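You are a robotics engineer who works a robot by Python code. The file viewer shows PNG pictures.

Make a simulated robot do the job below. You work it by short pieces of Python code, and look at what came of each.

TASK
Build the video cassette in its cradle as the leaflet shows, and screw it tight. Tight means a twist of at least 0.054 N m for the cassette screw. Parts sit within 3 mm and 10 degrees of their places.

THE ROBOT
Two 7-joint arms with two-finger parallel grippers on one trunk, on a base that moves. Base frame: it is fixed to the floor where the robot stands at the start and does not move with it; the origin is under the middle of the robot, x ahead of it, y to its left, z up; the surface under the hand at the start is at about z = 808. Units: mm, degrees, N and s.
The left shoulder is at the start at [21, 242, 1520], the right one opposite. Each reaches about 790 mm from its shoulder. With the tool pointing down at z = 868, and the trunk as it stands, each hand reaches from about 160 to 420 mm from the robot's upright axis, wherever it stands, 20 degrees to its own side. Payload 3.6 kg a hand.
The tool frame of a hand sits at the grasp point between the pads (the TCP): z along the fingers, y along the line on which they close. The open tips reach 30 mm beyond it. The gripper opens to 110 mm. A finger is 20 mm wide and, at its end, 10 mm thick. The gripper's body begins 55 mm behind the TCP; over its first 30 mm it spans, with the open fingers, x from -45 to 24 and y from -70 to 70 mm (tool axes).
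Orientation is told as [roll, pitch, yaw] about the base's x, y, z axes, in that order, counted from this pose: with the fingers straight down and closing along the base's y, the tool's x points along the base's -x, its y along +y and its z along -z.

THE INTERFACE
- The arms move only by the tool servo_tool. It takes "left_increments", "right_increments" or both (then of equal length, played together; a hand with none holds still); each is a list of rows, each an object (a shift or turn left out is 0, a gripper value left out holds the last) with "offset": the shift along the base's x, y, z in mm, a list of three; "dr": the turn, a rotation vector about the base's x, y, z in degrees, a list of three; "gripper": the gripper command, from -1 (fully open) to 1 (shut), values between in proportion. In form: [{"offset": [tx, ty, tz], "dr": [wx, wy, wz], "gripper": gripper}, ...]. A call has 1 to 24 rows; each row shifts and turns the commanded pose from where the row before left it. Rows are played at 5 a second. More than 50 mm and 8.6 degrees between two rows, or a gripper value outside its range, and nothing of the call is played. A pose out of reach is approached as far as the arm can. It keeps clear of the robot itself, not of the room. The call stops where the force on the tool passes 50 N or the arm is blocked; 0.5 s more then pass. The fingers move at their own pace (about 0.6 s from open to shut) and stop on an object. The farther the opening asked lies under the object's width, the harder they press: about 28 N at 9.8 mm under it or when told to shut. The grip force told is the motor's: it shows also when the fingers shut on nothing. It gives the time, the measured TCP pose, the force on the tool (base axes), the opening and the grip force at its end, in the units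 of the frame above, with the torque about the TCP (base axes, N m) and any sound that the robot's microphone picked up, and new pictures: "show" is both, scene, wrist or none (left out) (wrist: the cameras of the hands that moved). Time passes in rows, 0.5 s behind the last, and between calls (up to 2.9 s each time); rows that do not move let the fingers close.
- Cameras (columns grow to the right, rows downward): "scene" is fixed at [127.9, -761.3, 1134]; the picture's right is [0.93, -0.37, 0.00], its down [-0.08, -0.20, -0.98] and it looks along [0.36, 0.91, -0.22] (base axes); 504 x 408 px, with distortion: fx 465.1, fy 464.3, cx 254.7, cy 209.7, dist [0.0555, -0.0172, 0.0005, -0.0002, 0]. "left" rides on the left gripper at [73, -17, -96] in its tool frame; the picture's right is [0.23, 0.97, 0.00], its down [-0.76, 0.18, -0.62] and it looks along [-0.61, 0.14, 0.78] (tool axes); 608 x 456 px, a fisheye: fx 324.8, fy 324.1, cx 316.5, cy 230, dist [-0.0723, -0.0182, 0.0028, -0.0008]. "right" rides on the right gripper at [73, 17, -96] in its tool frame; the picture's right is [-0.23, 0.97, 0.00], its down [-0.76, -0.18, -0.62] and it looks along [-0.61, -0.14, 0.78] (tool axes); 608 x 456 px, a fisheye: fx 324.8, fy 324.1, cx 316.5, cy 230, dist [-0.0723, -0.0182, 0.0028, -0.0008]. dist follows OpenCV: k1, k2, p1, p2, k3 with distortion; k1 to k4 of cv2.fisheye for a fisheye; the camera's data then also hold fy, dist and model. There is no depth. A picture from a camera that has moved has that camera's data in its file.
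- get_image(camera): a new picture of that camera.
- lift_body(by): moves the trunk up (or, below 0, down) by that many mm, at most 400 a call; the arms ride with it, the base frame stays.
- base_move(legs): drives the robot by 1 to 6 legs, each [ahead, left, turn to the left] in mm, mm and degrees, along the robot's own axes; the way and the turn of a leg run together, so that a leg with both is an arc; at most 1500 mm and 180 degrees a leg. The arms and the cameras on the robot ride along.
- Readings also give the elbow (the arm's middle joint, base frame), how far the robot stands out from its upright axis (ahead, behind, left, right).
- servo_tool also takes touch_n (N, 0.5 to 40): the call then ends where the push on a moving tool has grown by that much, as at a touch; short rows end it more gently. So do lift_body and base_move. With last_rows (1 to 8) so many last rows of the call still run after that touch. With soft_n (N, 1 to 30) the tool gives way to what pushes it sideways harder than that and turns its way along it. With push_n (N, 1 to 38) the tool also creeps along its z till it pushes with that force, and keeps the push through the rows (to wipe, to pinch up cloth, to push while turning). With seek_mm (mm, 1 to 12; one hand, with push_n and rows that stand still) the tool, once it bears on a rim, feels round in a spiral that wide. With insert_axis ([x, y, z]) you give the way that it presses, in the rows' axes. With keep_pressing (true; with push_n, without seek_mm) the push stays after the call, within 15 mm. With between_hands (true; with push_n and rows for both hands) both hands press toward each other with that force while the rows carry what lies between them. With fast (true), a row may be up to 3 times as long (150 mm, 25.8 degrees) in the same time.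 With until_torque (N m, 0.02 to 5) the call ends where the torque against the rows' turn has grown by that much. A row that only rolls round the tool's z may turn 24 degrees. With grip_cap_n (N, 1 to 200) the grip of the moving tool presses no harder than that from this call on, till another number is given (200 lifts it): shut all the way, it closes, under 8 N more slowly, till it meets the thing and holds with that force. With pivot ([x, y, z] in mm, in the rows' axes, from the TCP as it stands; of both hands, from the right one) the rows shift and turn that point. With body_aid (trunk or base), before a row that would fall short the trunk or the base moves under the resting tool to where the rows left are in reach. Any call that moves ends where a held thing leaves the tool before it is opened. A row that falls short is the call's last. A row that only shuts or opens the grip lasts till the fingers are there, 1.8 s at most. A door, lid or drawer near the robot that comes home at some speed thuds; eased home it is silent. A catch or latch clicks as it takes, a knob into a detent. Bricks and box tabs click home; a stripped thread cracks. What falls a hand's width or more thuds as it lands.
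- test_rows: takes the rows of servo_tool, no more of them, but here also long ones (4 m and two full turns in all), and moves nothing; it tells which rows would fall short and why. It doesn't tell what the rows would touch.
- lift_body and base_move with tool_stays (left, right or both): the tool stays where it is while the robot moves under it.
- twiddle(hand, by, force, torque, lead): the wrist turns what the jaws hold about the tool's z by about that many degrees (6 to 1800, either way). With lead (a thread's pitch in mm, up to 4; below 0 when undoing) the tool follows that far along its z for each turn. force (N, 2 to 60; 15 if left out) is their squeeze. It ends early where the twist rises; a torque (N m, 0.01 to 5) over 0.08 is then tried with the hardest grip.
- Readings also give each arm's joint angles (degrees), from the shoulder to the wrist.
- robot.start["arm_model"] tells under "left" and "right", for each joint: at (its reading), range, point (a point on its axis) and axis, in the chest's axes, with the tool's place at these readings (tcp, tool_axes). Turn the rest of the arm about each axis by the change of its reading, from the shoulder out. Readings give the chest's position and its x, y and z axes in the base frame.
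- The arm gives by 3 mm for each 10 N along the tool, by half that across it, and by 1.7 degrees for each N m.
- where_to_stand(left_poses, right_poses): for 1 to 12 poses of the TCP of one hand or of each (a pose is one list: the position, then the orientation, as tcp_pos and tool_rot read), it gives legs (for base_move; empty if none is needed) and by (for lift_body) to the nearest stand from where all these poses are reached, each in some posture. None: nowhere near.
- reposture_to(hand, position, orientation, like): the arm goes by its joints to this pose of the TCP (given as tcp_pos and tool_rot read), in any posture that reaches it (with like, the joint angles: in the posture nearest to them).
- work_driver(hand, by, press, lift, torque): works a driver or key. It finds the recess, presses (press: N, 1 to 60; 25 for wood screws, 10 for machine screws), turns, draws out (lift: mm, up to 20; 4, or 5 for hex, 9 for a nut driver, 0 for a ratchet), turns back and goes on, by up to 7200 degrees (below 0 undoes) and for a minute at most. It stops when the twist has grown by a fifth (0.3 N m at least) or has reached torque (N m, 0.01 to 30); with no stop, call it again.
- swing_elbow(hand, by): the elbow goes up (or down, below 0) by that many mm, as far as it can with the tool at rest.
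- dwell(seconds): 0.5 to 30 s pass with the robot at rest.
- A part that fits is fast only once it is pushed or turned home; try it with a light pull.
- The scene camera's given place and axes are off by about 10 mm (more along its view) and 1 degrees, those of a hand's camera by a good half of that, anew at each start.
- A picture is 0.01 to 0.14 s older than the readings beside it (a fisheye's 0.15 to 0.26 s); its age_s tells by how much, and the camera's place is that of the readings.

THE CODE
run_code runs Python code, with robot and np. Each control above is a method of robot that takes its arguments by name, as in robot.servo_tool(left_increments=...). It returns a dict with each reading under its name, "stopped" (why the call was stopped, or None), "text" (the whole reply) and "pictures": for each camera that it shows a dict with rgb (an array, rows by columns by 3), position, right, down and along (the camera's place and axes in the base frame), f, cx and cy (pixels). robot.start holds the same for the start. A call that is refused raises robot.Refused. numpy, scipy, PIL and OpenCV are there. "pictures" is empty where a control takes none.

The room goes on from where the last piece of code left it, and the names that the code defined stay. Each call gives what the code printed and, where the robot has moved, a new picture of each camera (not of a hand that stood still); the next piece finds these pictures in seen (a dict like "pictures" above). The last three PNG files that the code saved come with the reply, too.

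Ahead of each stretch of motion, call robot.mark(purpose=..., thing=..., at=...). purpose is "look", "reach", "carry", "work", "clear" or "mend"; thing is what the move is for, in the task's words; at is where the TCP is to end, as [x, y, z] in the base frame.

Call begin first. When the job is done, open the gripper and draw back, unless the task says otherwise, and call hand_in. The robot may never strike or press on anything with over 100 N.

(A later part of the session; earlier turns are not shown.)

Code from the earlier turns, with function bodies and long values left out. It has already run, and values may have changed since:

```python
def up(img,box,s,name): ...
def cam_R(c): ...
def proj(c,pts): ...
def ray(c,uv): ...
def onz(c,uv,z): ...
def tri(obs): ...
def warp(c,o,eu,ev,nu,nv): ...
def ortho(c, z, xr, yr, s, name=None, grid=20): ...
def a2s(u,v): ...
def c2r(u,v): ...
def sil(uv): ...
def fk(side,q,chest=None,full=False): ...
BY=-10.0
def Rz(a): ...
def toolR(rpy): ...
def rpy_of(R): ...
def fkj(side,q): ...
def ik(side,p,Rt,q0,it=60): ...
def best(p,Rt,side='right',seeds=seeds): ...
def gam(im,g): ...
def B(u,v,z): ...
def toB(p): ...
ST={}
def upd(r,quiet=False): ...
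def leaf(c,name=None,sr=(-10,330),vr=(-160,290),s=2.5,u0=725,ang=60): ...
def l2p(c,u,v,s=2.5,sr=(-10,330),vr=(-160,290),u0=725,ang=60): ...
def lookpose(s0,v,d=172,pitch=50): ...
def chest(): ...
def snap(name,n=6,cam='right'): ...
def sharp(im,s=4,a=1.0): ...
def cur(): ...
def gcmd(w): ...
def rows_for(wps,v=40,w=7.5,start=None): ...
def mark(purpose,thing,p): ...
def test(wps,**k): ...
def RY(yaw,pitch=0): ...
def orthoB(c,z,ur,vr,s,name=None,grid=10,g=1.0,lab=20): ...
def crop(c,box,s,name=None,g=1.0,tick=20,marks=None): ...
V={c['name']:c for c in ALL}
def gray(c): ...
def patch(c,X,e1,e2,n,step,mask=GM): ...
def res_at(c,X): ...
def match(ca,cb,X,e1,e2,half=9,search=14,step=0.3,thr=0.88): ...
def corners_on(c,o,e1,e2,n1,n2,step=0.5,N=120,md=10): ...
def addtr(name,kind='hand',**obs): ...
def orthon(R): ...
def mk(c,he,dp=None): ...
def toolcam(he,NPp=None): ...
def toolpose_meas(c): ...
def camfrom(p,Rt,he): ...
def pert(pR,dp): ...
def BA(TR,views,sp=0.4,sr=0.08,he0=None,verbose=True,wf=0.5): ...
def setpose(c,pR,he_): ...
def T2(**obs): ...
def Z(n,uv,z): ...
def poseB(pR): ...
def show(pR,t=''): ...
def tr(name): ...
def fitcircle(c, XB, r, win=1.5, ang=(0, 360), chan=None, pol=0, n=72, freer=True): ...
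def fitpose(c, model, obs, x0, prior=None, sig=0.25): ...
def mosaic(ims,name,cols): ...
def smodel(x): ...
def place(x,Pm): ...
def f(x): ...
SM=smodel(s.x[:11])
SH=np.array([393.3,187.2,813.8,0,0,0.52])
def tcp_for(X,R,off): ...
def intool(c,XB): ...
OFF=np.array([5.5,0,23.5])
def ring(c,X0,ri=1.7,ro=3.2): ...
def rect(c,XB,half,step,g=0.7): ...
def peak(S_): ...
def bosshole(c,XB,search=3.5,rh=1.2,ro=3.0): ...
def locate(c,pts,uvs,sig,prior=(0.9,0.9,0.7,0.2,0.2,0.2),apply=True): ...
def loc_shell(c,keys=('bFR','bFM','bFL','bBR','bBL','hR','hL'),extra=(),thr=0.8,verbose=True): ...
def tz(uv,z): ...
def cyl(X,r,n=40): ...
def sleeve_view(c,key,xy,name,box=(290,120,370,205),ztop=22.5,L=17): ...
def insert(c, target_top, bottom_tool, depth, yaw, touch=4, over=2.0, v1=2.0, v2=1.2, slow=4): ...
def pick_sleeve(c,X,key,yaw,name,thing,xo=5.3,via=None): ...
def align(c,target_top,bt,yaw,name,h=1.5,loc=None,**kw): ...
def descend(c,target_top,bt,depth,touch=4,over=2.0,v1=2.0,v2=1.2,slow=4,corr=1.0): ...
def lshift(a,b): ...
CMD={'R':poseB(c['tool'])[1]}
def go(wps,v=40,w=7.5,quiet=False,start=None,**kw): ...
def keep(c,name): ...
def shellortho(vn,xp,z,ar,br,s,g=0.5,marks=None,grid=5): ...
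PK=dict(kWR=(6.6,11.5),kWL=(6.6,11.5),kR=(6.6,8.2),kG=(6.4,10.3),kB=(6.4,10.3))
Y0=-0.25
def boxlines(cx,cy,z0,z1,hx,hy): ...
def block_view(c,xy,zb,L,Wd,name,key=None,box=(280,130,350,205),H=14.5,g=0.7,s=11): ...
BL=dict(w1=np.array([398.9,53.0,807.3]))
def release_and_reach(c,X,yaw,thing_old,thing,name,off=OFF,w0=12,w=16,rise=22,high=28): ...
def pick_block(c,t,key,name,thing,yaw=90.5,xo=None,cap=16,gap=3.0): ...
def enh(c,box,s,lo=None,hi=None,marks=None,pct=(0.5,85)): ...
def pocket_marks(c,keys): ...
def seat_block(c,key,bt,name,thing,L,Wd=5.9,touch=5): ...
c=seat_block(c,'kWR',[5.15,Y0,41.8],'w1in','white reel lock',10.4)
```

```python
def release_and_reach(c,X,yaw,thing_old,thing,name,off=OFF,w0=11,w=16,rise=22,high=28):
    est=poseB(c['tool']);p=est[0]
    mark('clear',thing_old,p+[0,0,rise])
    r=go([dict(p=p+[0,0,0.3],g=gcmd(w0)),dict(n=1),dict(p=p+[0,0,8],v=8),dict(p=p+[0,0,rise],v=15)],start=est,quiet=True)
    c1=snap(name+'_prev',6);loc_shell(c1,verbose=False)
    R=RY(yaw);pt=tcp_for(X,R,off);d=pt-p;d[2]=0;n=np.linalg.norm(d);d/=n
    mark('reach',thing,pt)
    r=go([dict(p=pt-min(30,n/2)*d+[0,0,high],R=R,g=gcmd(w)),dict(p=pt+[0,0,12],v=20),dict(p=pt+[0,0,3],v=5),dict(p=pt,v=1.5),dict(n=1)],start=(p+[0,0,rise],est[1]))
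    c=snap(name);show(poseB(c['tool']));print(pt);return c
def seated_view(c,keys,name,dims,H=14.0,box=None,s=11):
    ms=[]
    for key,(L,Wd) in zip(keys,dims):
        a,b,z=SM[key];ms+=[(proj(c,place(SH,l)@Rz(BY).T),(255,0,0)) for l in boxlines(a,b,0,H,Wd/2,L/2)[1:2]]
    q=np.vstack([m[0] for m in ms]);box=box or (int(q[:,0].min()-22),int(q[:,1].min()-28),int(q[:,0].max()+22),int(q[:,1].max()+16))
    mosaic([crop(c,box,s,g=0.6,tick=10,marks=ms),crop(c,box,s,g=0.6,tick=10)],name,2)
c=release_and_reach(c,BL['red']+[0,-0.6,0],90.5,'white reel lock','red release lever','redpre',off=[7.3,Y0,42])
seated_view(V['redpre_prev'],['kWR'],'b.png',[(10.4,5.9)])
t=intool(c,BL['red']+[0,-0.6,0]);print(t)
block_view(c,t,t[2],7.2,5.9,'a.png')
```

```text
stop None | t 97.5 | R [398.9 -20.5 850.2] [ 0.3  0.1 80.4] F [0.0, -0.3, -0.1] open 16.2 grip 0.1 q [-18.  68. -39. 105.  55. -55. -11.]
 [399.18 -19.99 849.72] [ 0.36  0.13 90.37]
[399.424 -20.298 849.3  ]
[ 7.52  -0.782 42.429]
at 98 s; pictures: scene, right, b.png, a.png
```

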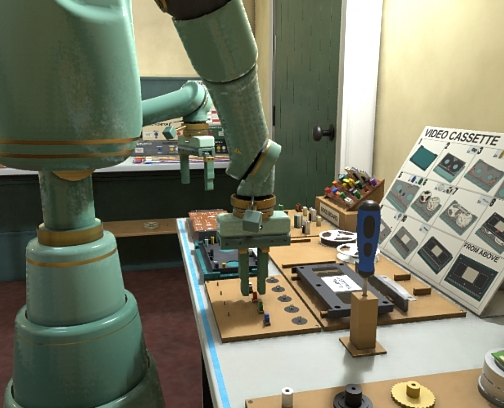

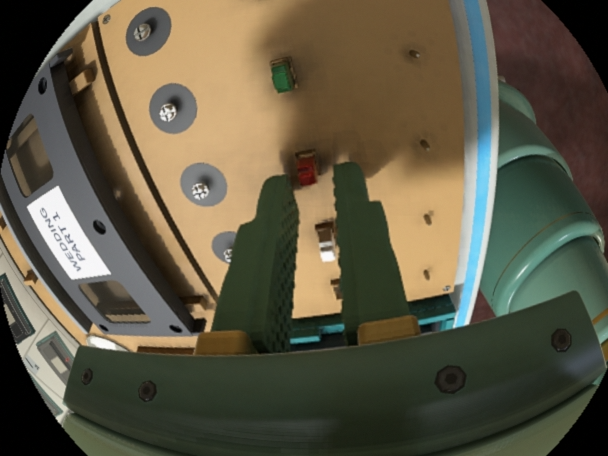

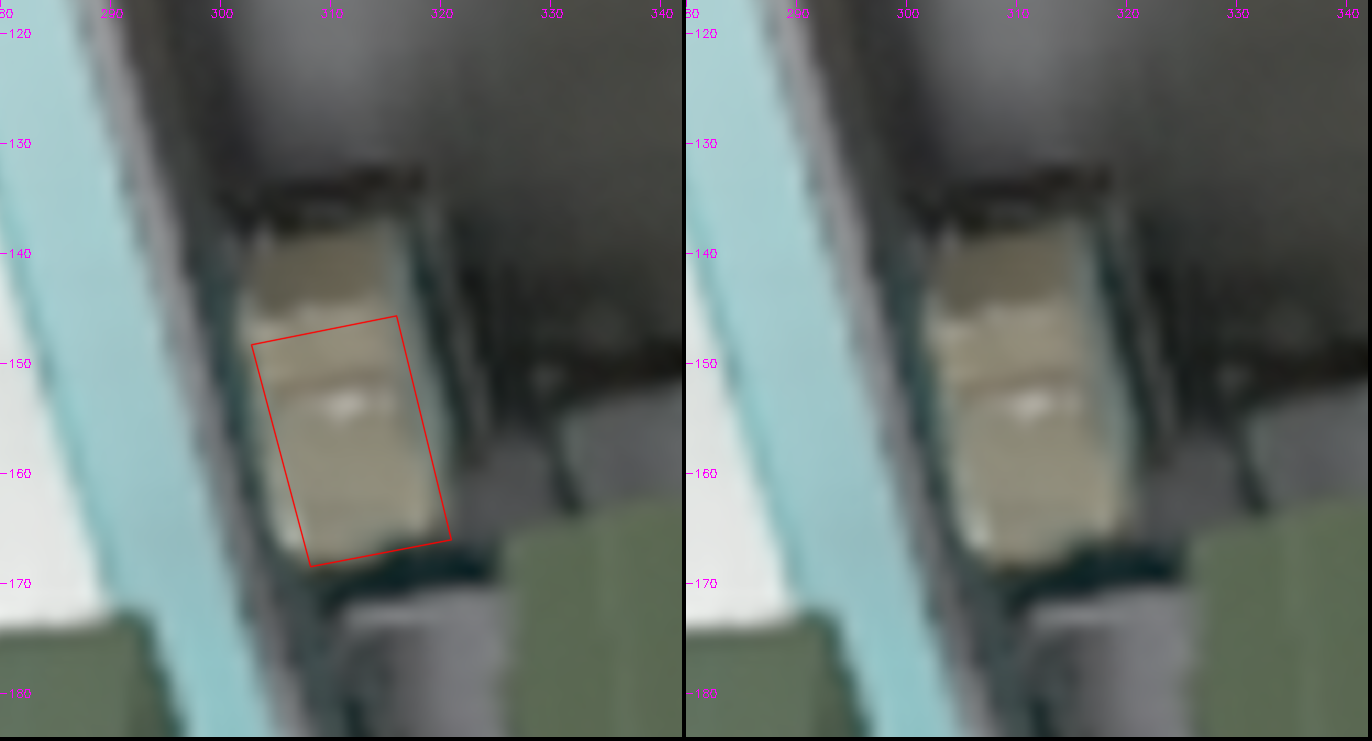

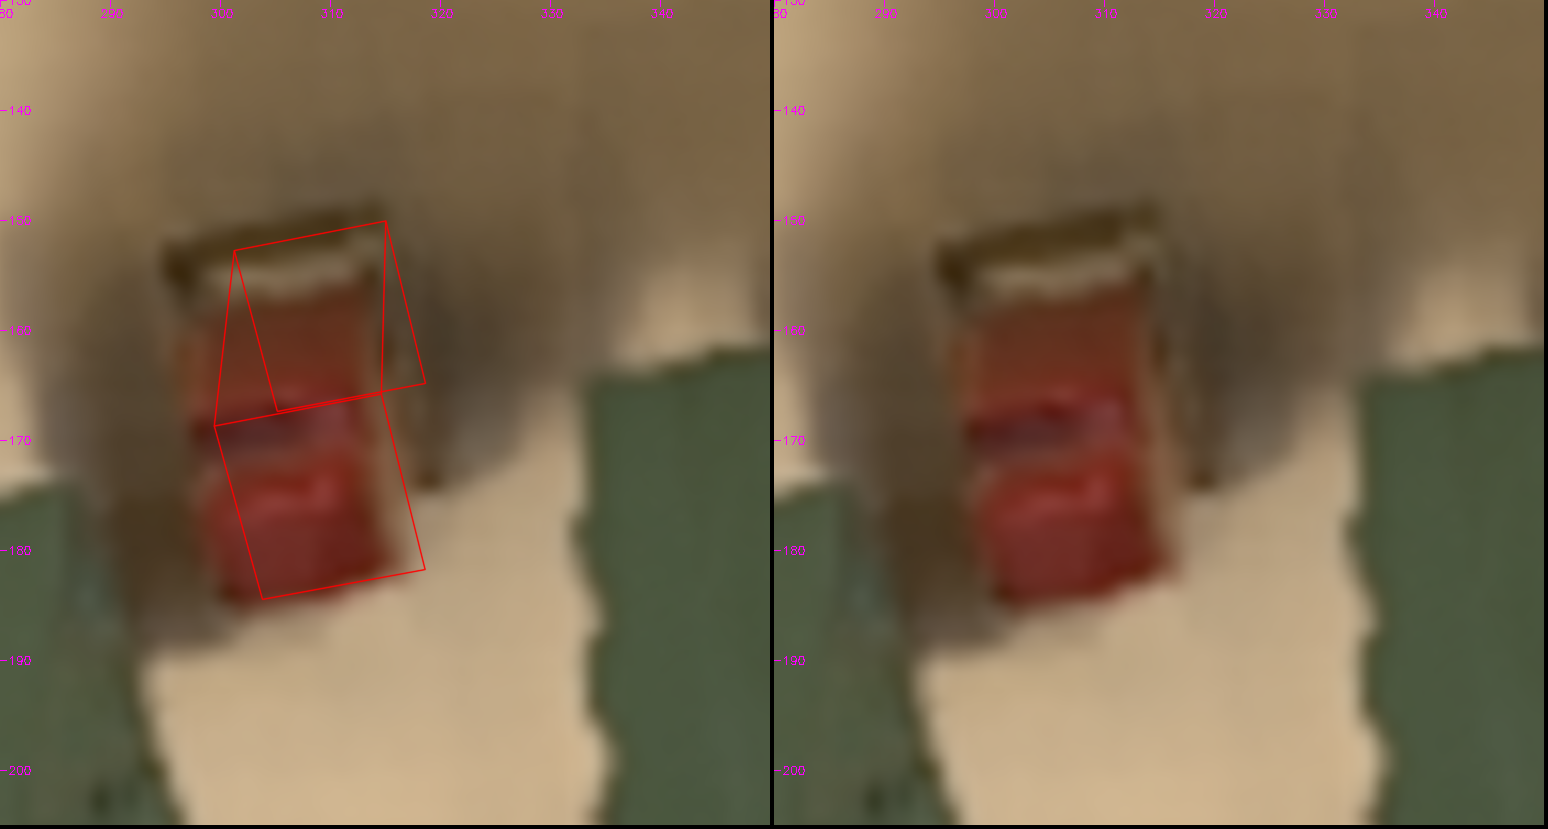

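```python
c=pick_block(c,[7.4,-1.9,39.9],'kR','redhover','red release lever')
block_view(c,(7.4,Y0),39.9,7.2,5.9,'a.png',key='kR',g=0.55,H=12)
```

```text
stop None | t 99.0 | R [400.4 -20.7 850.1] [ 0.4  0.2 80.4] F [-1.4, -1.6, 1.2] open 5.4 grip 17.1 q [-18.  68. -39. 105.  56. -55. -11.]
stop None | t 102.2 | R [419.5 192.5 863.7] [ 0.4  0.2 80.5] F [0.3, -0.4, 0.0] open 5.4 grip 17.1 q [  6.  38. -46. 104.  58. -95.   9.]
loc [ 0.07  0.66 -0.25  0.11  0.   -0.11] {'bFM': (-0.0, -0.0), 'bFL': (-0.0, 0.1), 'hR': (0.2, 0.2), 'hL': (0.2, -0.1)}
tool [420.09 193.53 862.57] [ 0.37  0.04 90.42]
pocket in tool [ 6.052 -1.398 43.367]
at 102 s; pictures: scene, right, a.png
```

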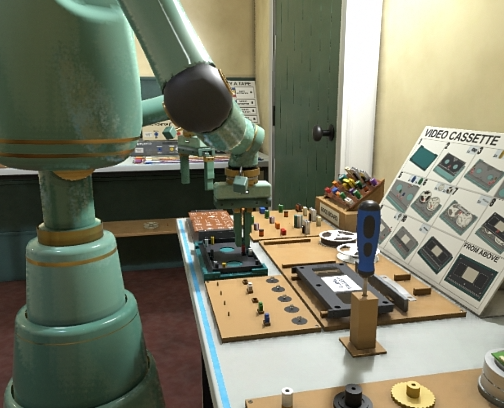

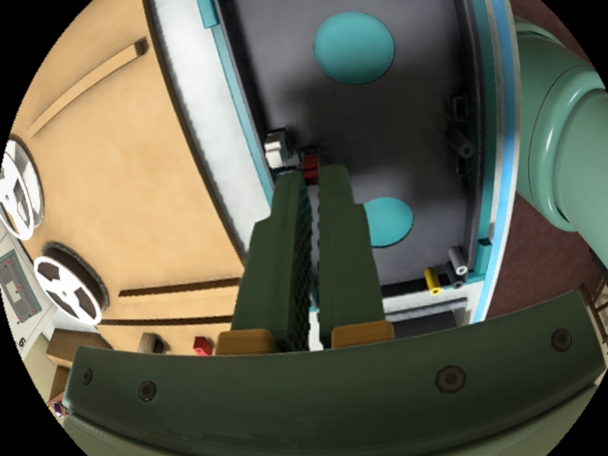

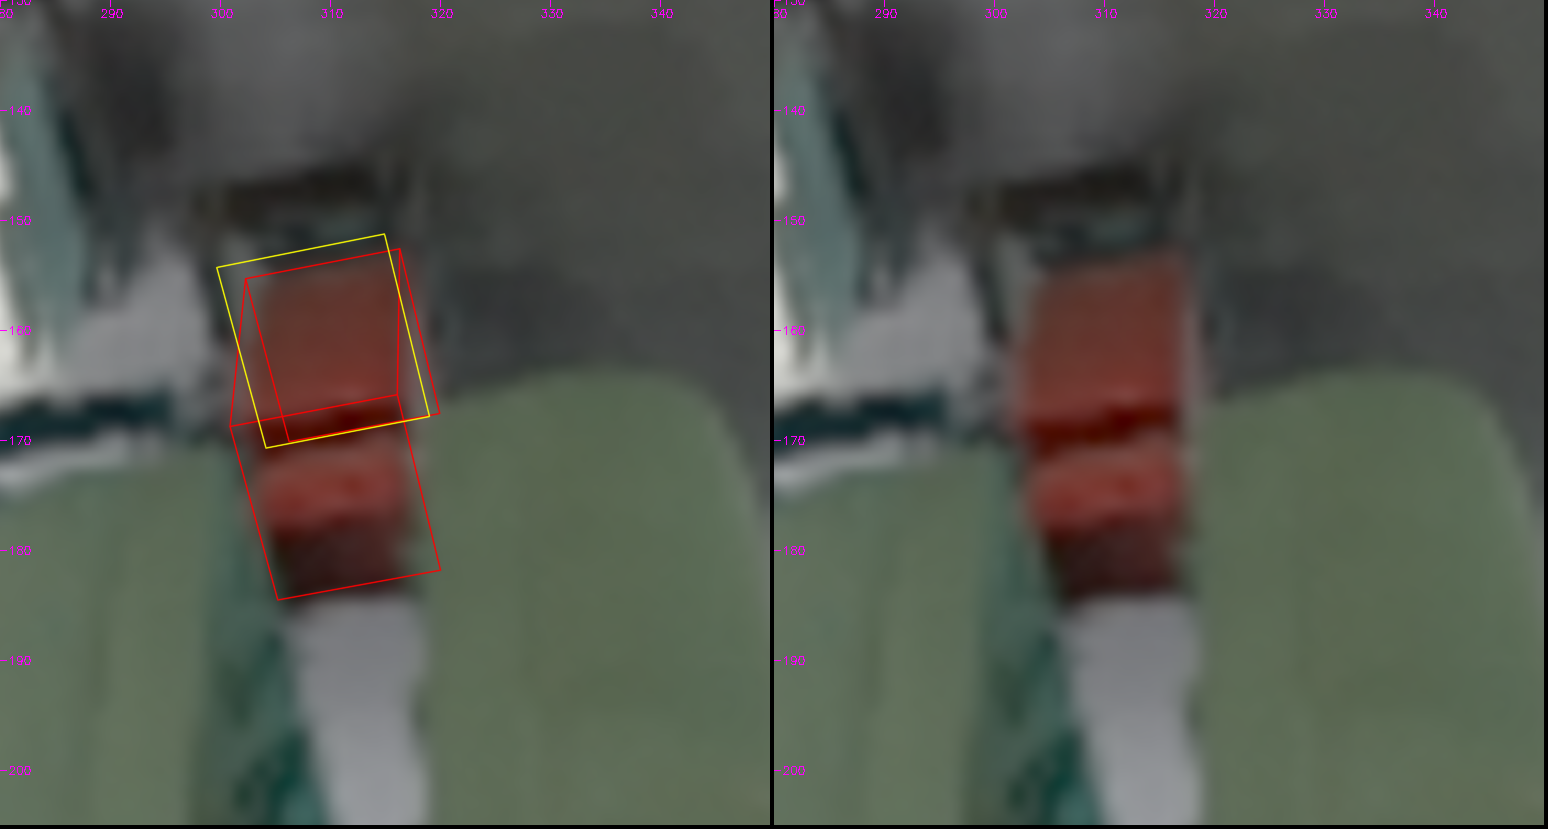

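```python
def descend(c,target_top,bt,depth,touch=4,over=2.0,v1=2.0,v2=1.2,slow=4,corr=1.0):
    est=poseB(c['tool']);err=np.asarray(target_top)-(est[0]+est[1]@np.array(bt));p0=est[0]+err*[corr,corr,1]
    return go([dict(p=np.r_[p0[:2],max(est[0][2]-1.2,p0[2]+0.8)],v=1.2),dict(p=p0-[0,0,2.5],v=v2),dict(p=p0-[0,0,max(depth-slow,2.6)],v=v1),dict(p=p0-[0,0,depth+over],v=1.0)],start=est,touch_n=touch)
def seat_block(c,key,bt,name,thing,L,Wd=5.9,touch=4):
    tg=place(SH,SM[key]);est=poseB(c['tool']);print('err',np.round(tg-(est[0]+est[1]@np.array(bt)),2))
    mark('carry',thing,tcp_for(tg-[0,0,5.4],est[1],bt))
    r=descend(c,tg,bt,5.4,touch=touch,over=2.5,v2=1.0,corr=0.95)
    c=snap(name);loc_shell(c);t=intool(c,tg-[0,0,5.4]);print('pocket floor in tool',t,ST['right_torque'])
    block_view(c,bt,bt[2],L,Wd,'a.png',key=key,g=0.55,H=12);return c
c=seat_block(c,'kR',[7.25,0.0,39.9],'redin','red release lever',7.2)
```

```text
err [ 1.37  1.21 -3.48]
stop stopped in row 6 (right hand): the force on the tool changed by as much as was asked; the commanded pose now lies on the row's line, as far along as the tool got | t 104.0 | R [421.9 194.1 860.2] [ 0.4  0.2 80.4] F [-1.1, -0.8, 1.4] open 5.4 grip 16.2 q [  7.  37. -46. 103.  58. -95.   8.]
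loc [ 0.5   0.29 -0.17  0.06 -0.03 -0.18] {'bFM': (0.0, -0.1), 'bFL': (-0.1, 0.0), 'hR': (0.1, 0.3), 'hL': (0.1, 0.0)}
tool [421.84 194.43 859.97] [ 0.39  0.14 90.24]
pocket floor in tool [ 6.86   0.299 46.189] [-0.05, -0.01, -0.01]
at 104 s; pictures: scene, a.png
```

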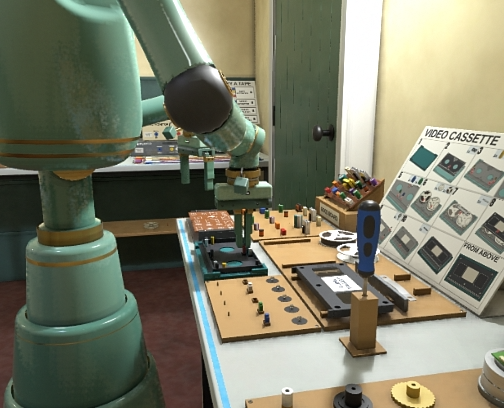

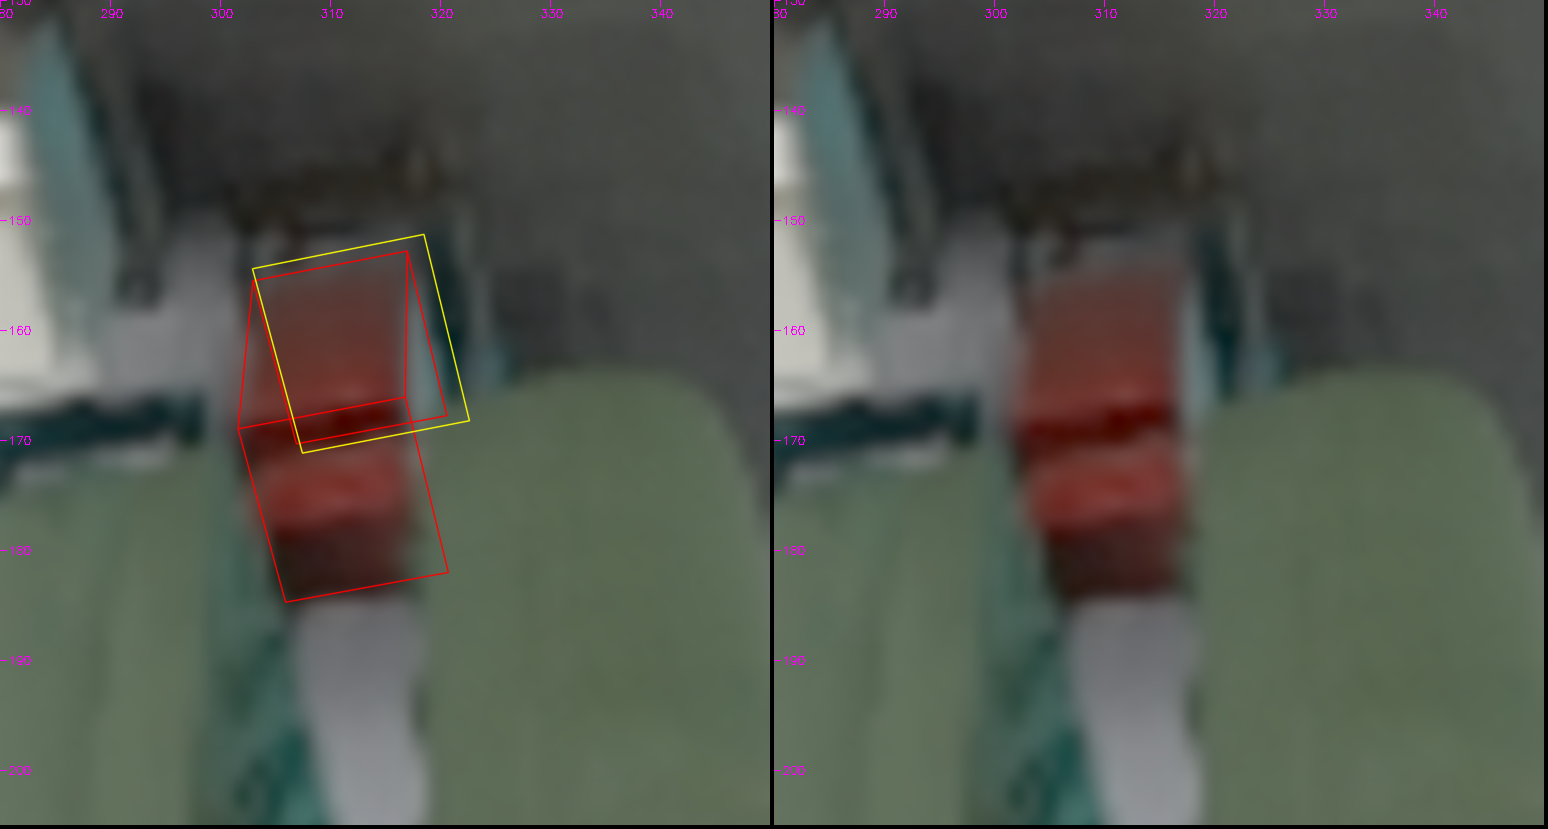

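```python
def retry(c,dx,dy,down,key,bt,name,L,thing):
    est=poseB(c['tool']);p=est[0]+est[1]@np.array([dx,dy,0]);tg=place(SH,SM[key])
    mark('mend',thing,p-[0,0,down-2])
    r=go([dict(p=p+[0,0,0.8]),dict(n=1),dict(p=p-[0,0,down],v=1.0)],start=est,touch_n=4)
    c=snap(name);loc_shell(c);t=intool(c,tg-[0,0,5.4]);print('pocket floor in tool',t,ST['right_torque'])
    block_view(c,bt,bt[2],L,5.9,'a.png',key=key,g=0.55,H=12);return c
c=retry(c,-0.1,0.5,8.5,'kR',[7.25,0,39.9],'redin2',7.2,'red release lever')
```

```text
stop stopped in row 6 (right hand): the force on the tool changed by as much as was asked; the commanded pose now lies on the row's line, as far along as the tool got | t 105.6 | R [421.7 194.3 860.1] [ 0.2  0.3 80.5] F [-0.5, -1.8, 0.8] open 5.4 grip 17.3 q [  7.  37. -46. 103.  58. -95.   8.]
loc [-0.09  0.49  0.34  0.08  0.05 -0.12] {'bFM': (0.0, -0.0), 'bFL': (-0.1, 0.1), 'hR': (-0.0, 0.1), 'hL': (0.3, -0.1)}
tool [421.65 194.6  859.76] [ 0.33  0.32 90.35]
pocket floor in tool [ 6.889  0.175 46.001] [-0.08, -0.01, 0.01]
at 106 s; pictures: scene, a.png
```

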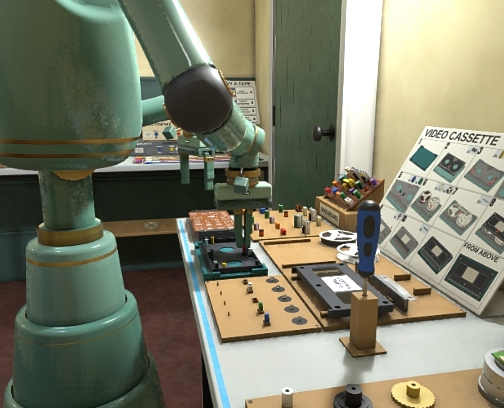

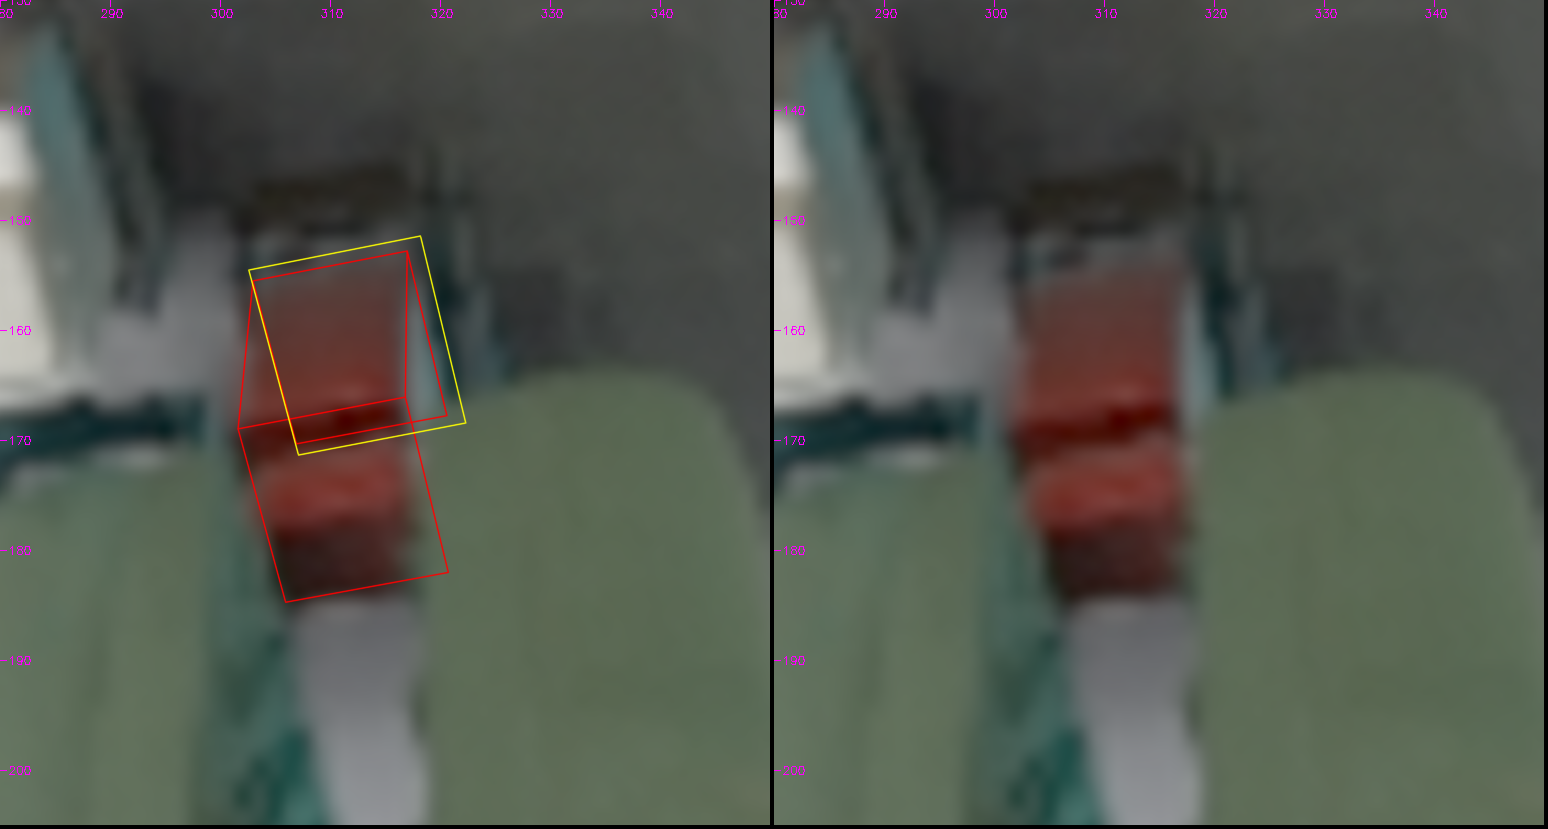

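```python
r=upd(robot.servo_tool(right_increments=[{},{}],push_n=6,seek_mm=1.5,insert_axis=[0,0,-1]))
print(r['text'][:400])
c=snap('redin3');loc_shell(c);t=intool(c,place(SH,SM['kR'])-[0,0,5.4]);print('pocket floor in tool',t,ST['right_torque'])
block_view(c,[7.25,0],39.9,7.2,5.9,'a.png',key='kR',g=0.55,H=12)
```

```text
stop None | t 123.1 | R [421.7 193.6 854.1] [ 0.  -0.1 81.5] F [-1.0, 0.3, 5.6] open 5.4 grip 16.7 q [  7.  38. -47. 102.  57. -93.   7.]
time: 123.1
left_tcp_pos: [432.7, 419.9, 936.0]
left_tool_rot: [-0.1, 0.0, 15.1]
left_ft_force: [-0.1, -0.4, 0.2]
left_mean force: [-0.03, -0.03, 0.02]
left_torque: [0.04, 0.02, 0.01]
left_opening: 110.0
left_finger_force: 0.1
left_joint angles: [8.6, -3.1, -29.6, 96.8, 49.1, -131.8, 78.2]
left_elbow: [157.2, 492.6, 1081.0]
right_tcp_pos: [448.9, 117.4, 854.1]
right_tool_rot: [0.0, -0.1, 81.5]
rig
loc [ 0.23  0.57  0.12  0.05  0.02 -0.63] {'bFM': (0.0, -0.0), 'bFL': (-0.1, 0.1), 'hR': (0.2, 0.2), 'hL': (-0.1, -0.1)}
tool [421.34 194.02 854.76] [ 0.02 -0.26 90.9 ]
pocket floor in tool [ 6.751  0.181 40.931] [-0.02, 0.05, -0.04]
at 123 s; pictures: scene, right, a.png
```

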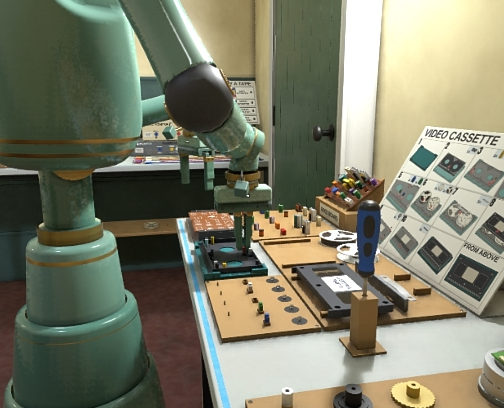

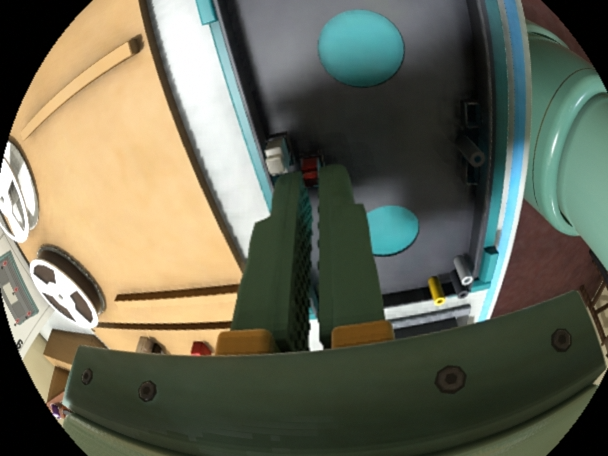

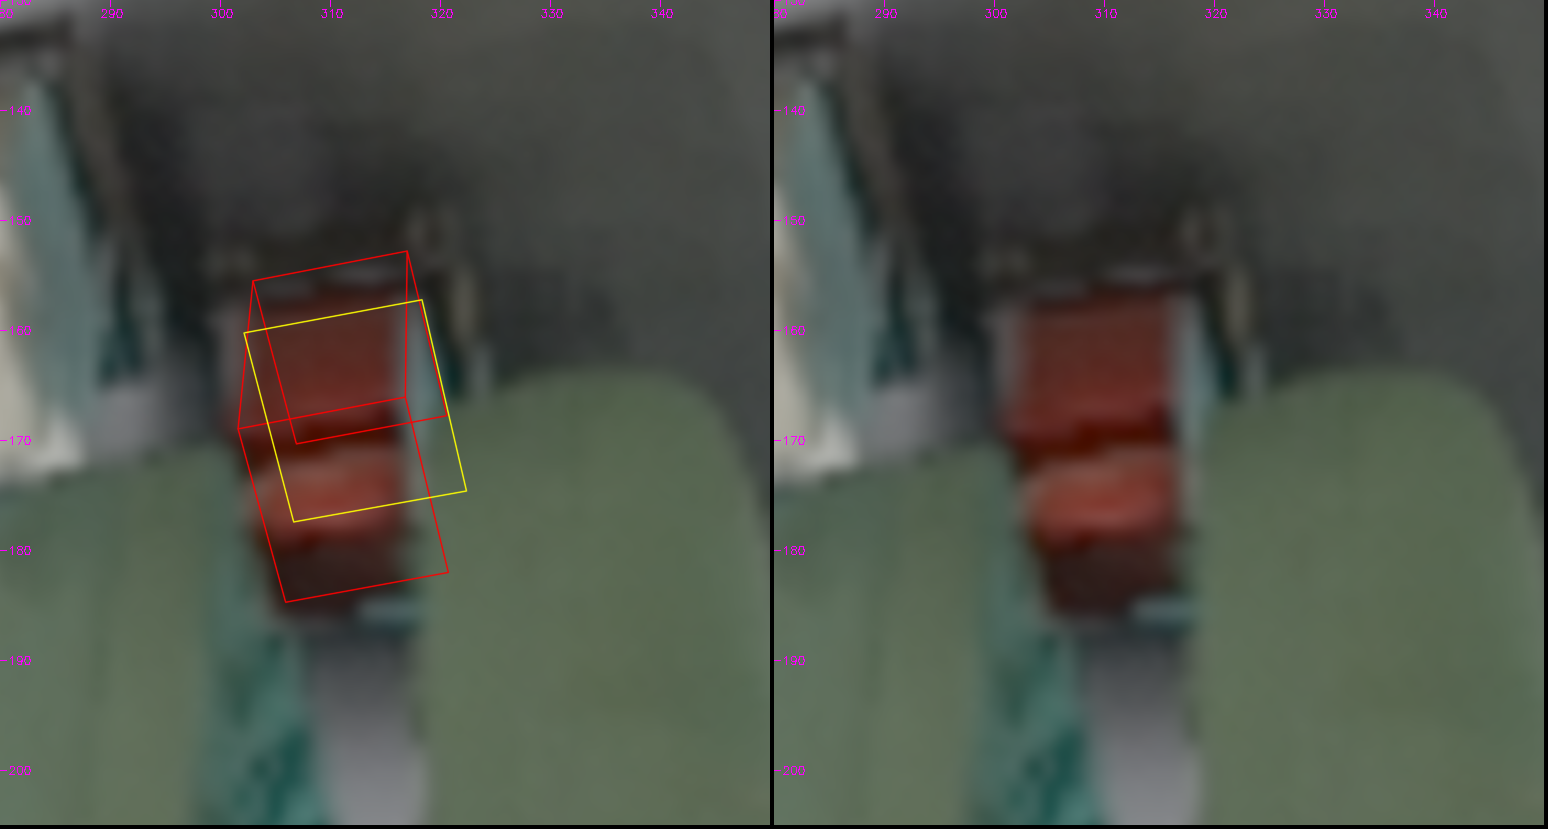

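```python
print([l for l in r['text'].split('\n') if not l.startswith(('left','right','chest','trunk','robot','stands'))])
def release_and_reach(c,X,yaw,thing_old,thing,name,off=OFF,w0=11,w=16,rise=22,high=28,resync=False):
    est=poseB(c['tool']);p=est[0]
    mark('clear',thing_old,p+[0,0,rise])
    r=go([dict(p=p+[0,0,0.3],g=gcmd(w0)),dict(n=1),dict(p=p+[0,0,8],v=8),dict(p=p+[0,0,rise],v=15)],start=est,quiet=True)
    c1=snap(name+'_prev',6);p1=poseB(c1['tool'])[0]
    if resync: CMD['R']=poseB(toolpose_meas(c1))[1]
    loc_shell(c1)
    R=RY(yaw);pt=tcp_for(X,R,off);d=pt-p;d[2]=0;n=np.linalg.norm(d);d/=n
    mark('reach',thing,pt)
    r=go([dict(p=pt-min(30,n/2)*d+[0,0,high],R=R,g=gcmd(w)),dict(p=pt+[0,0,12],v=20),dict(p=pt+[0,0,3],v=5),dict(p=pt,v=1.5),dict(n=1)],start=((p1+p+[0,0,rise])/2,est[1]))
    c=snap(name);show(poseB(c['tool']));print(pt);return c
c=release_and_reach(c,BL['w2']+[0.5,-0.6,0],90.5,'red release lever','white reel lock','w2pre',off=[7.0,Y0,41.8],resync=True)
seated_view(V['w2pre_prev'],['kWR','kR'],'b.png',[(10.4,5.9),(7.2,5.9)],H=13,s=8)
t=intool(c,BL['w2']+[0.5,-0.6,0]);print(t)
block_view(c,t,t[2]-1.3,10.4,5.9,'a.png',H=13)
```

```text
['time: 123.1', 'the right tool went since the first touch: [0.1, -0.7, -1.3]']
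loc [-0.07  0.22  0.23  0.13  0.02 -0.12] {'bFM': (-0.0, -0.1), 'bFL': (-0.0, 0.1), 'hR': (0.2, 0.1)}
tool [422.09 192.73 873.81] [ 0.08 -0.27 90.47]
stop None | t 126.9 | R [399.9  18.6 848.3] [ 0.1  0.2 80.5] F [0.5, -0.5, -0.2] open 16.3 grip 0.0 q [-13.  63. -42. 107.  54. -63.  -6.]
 [400.27  20.3  848.84] [ 0.13  0.19 90.51]
[399.508  19.4   849.1  ]
[ 7.754  0.431 41.567]
at 127 s; pictures: scene, right, b.png, a.png
```

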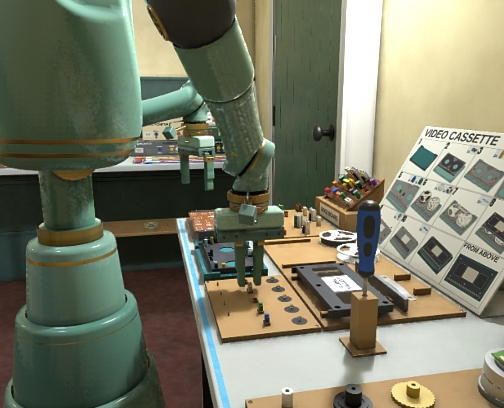

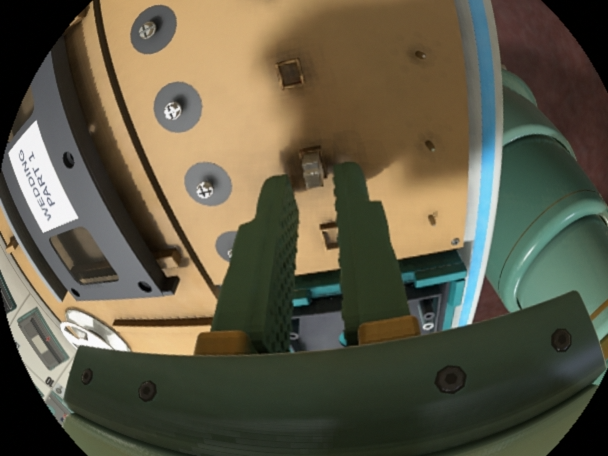

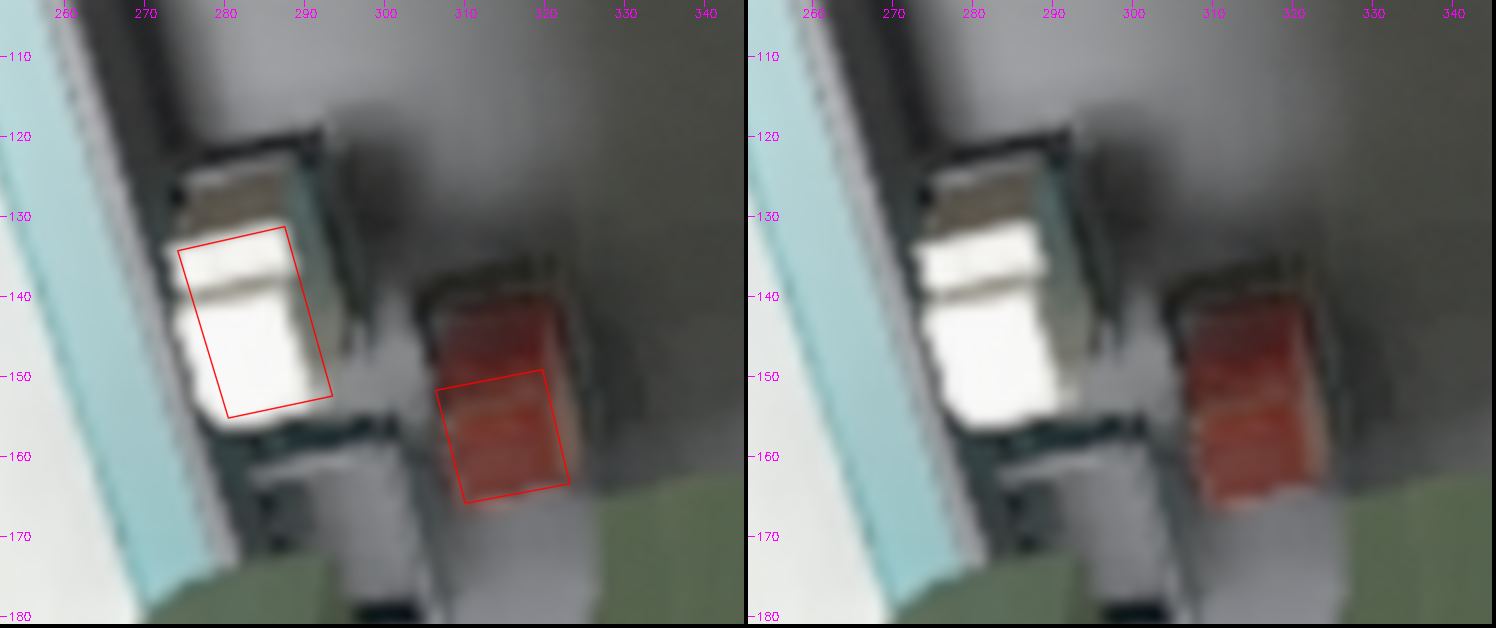

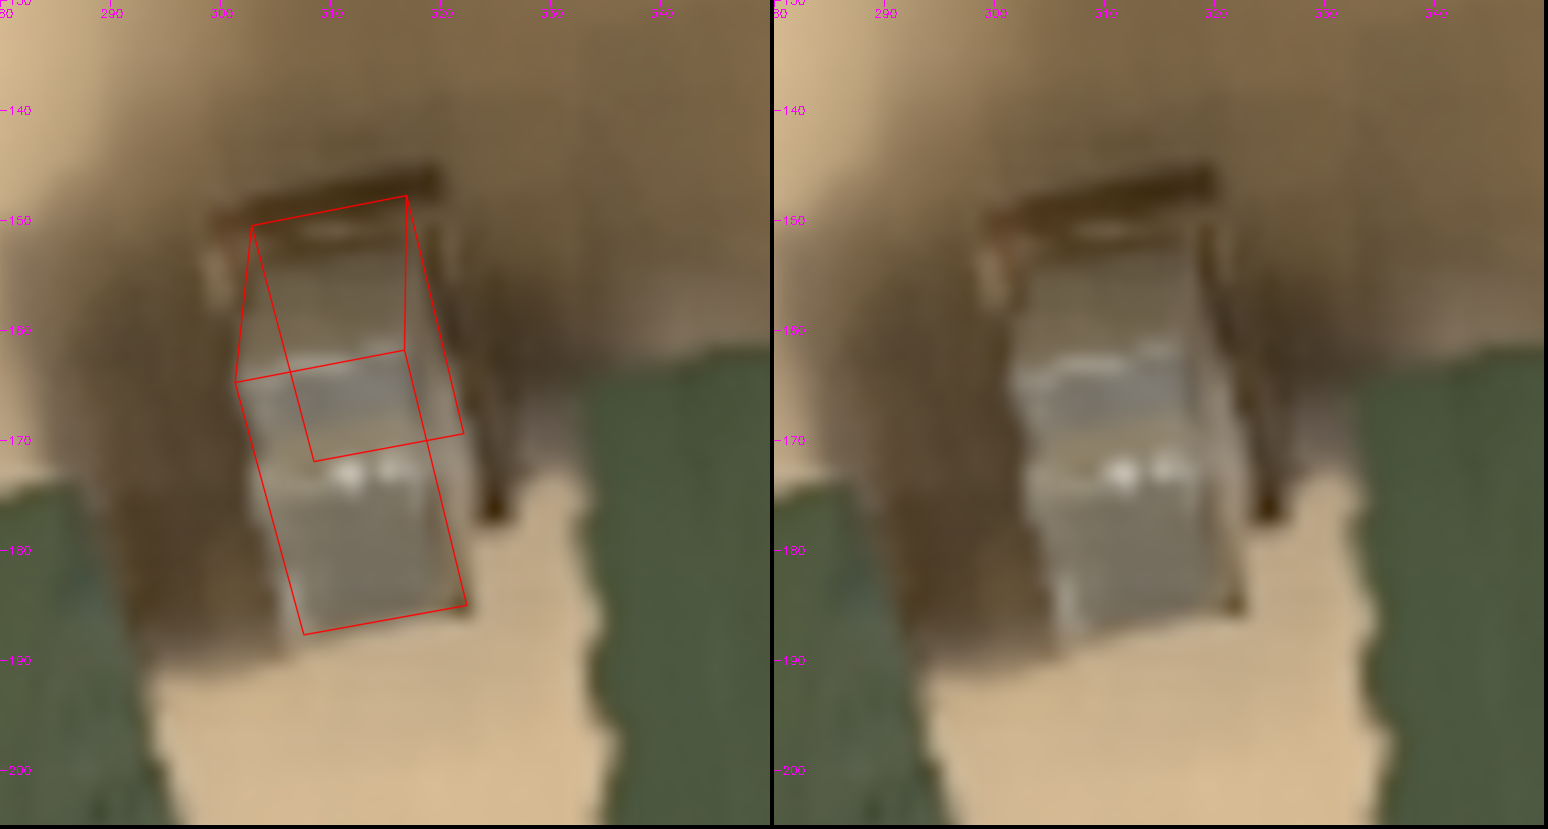

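```python
c=pick_block(c,[7.55,0.3,40.3],'kWL','w2hover','white reel lock',xo=7.2,gap=2.5)
block_view(c,(7.2,-0.1),40.3,10.8,6.1,'a.png',key='kWL',g=0.55,H=13)
```

```text
stop None | t 128.4 | R [397.1  17.7 849.9] [-0.1  0.2 80.6] F [2.0, -0.6, 0.9] open 5.6 grip 17.4 q [-13.  63. -42. 107.  54. -63.  -5.]
stop None | t 131.5 | R [431.9 202.5 861.2] [ 0.1  0.2 80.4] F [0.0, 1.3, 0.4] open 5.6 grip 16.7 q [  9.  36. -47. 101.  59. -95.   8.]
loc [ 0.31 -0.38  1.    0.07  0.05 -0.13] {'bFM': (0.0, -0.0), 'bFL': (-0.0, 0.1), 'hL': (-0.1, 0.0)}
tool [431.91 202.67 861.89] [ 0.18  0.13 90.34]
pocket in tool [ 5.323 -0.797 42.701]
at 132 s; pictures: scene, right, a.png
```

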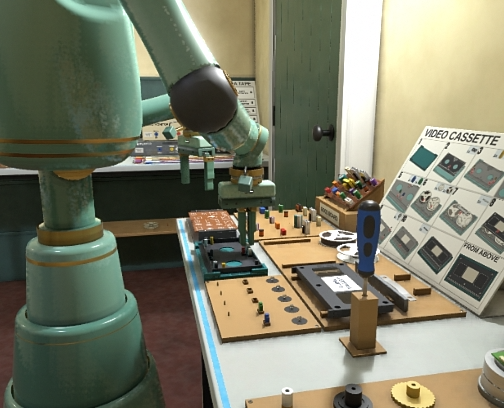

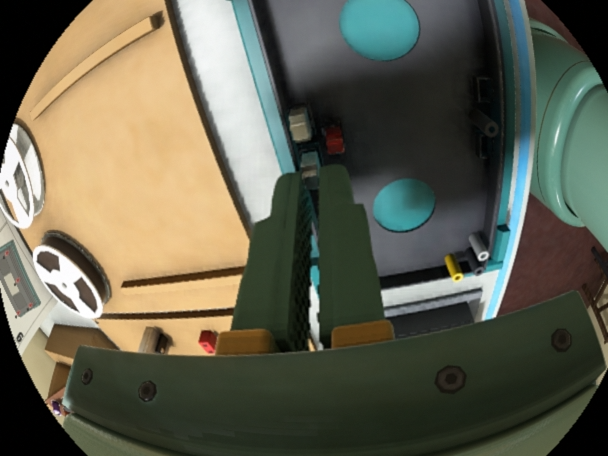

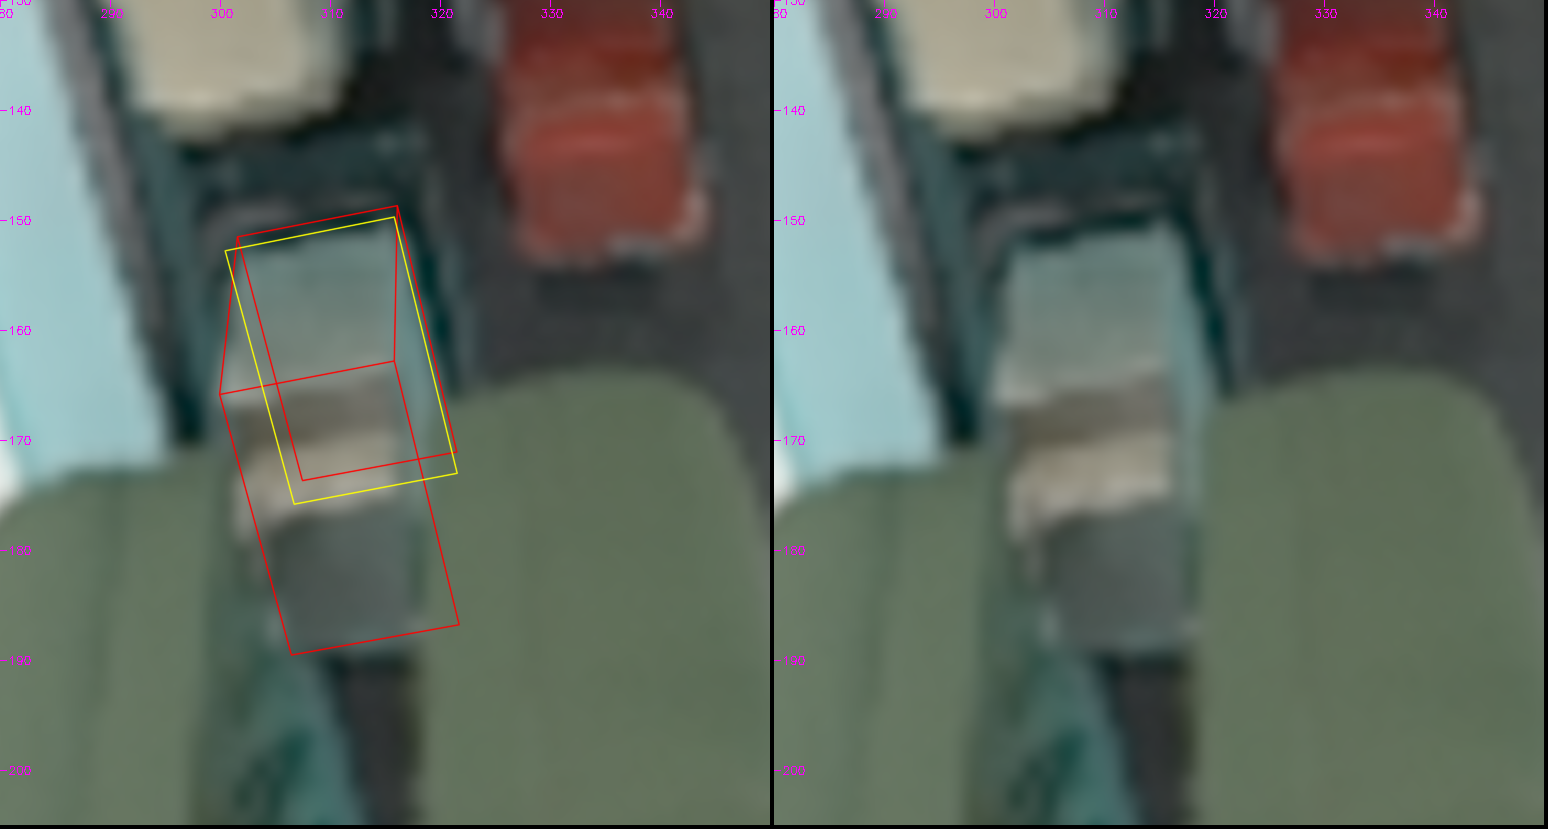

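```python
c=seat_block(c,'kWL',[6.5,-0.15,40.2],'w2in','white reel lock',10.8,6.1,touch=7)
```

```text
err [ 0.63  1.18 -2.51]
stop stopped in row 6 (right hand): the force on the tool changed by as much as was asked; the commanded pose now lies on the row's line, as far along as the tool got | t 133.3 | R [431.8 203.7 860.3] [ 0.1  0.2 80.4] F [-0.1, 0.2, 1.5] open 5.6 grip 16.4 q [  9.  36. -48. 101.  59. -95.   8.]
loc [ 0.92  0.65 -0.09  0.06  0.01 -0.09] {'bFM': (-0.0, 0.0), 'bFL': (0.0, 0.0), 'hR': (0.1, -0.0), 'hL': (0.1, -0.2)}
tool [432.02 204.77 859.87] [ 0.08  0.09 90.37]
pocket floor in tool [ 7.441 -0.612 46.081] [0.0, -0.01, 0.01]
at 133 s; pictures: scene, a.png
```

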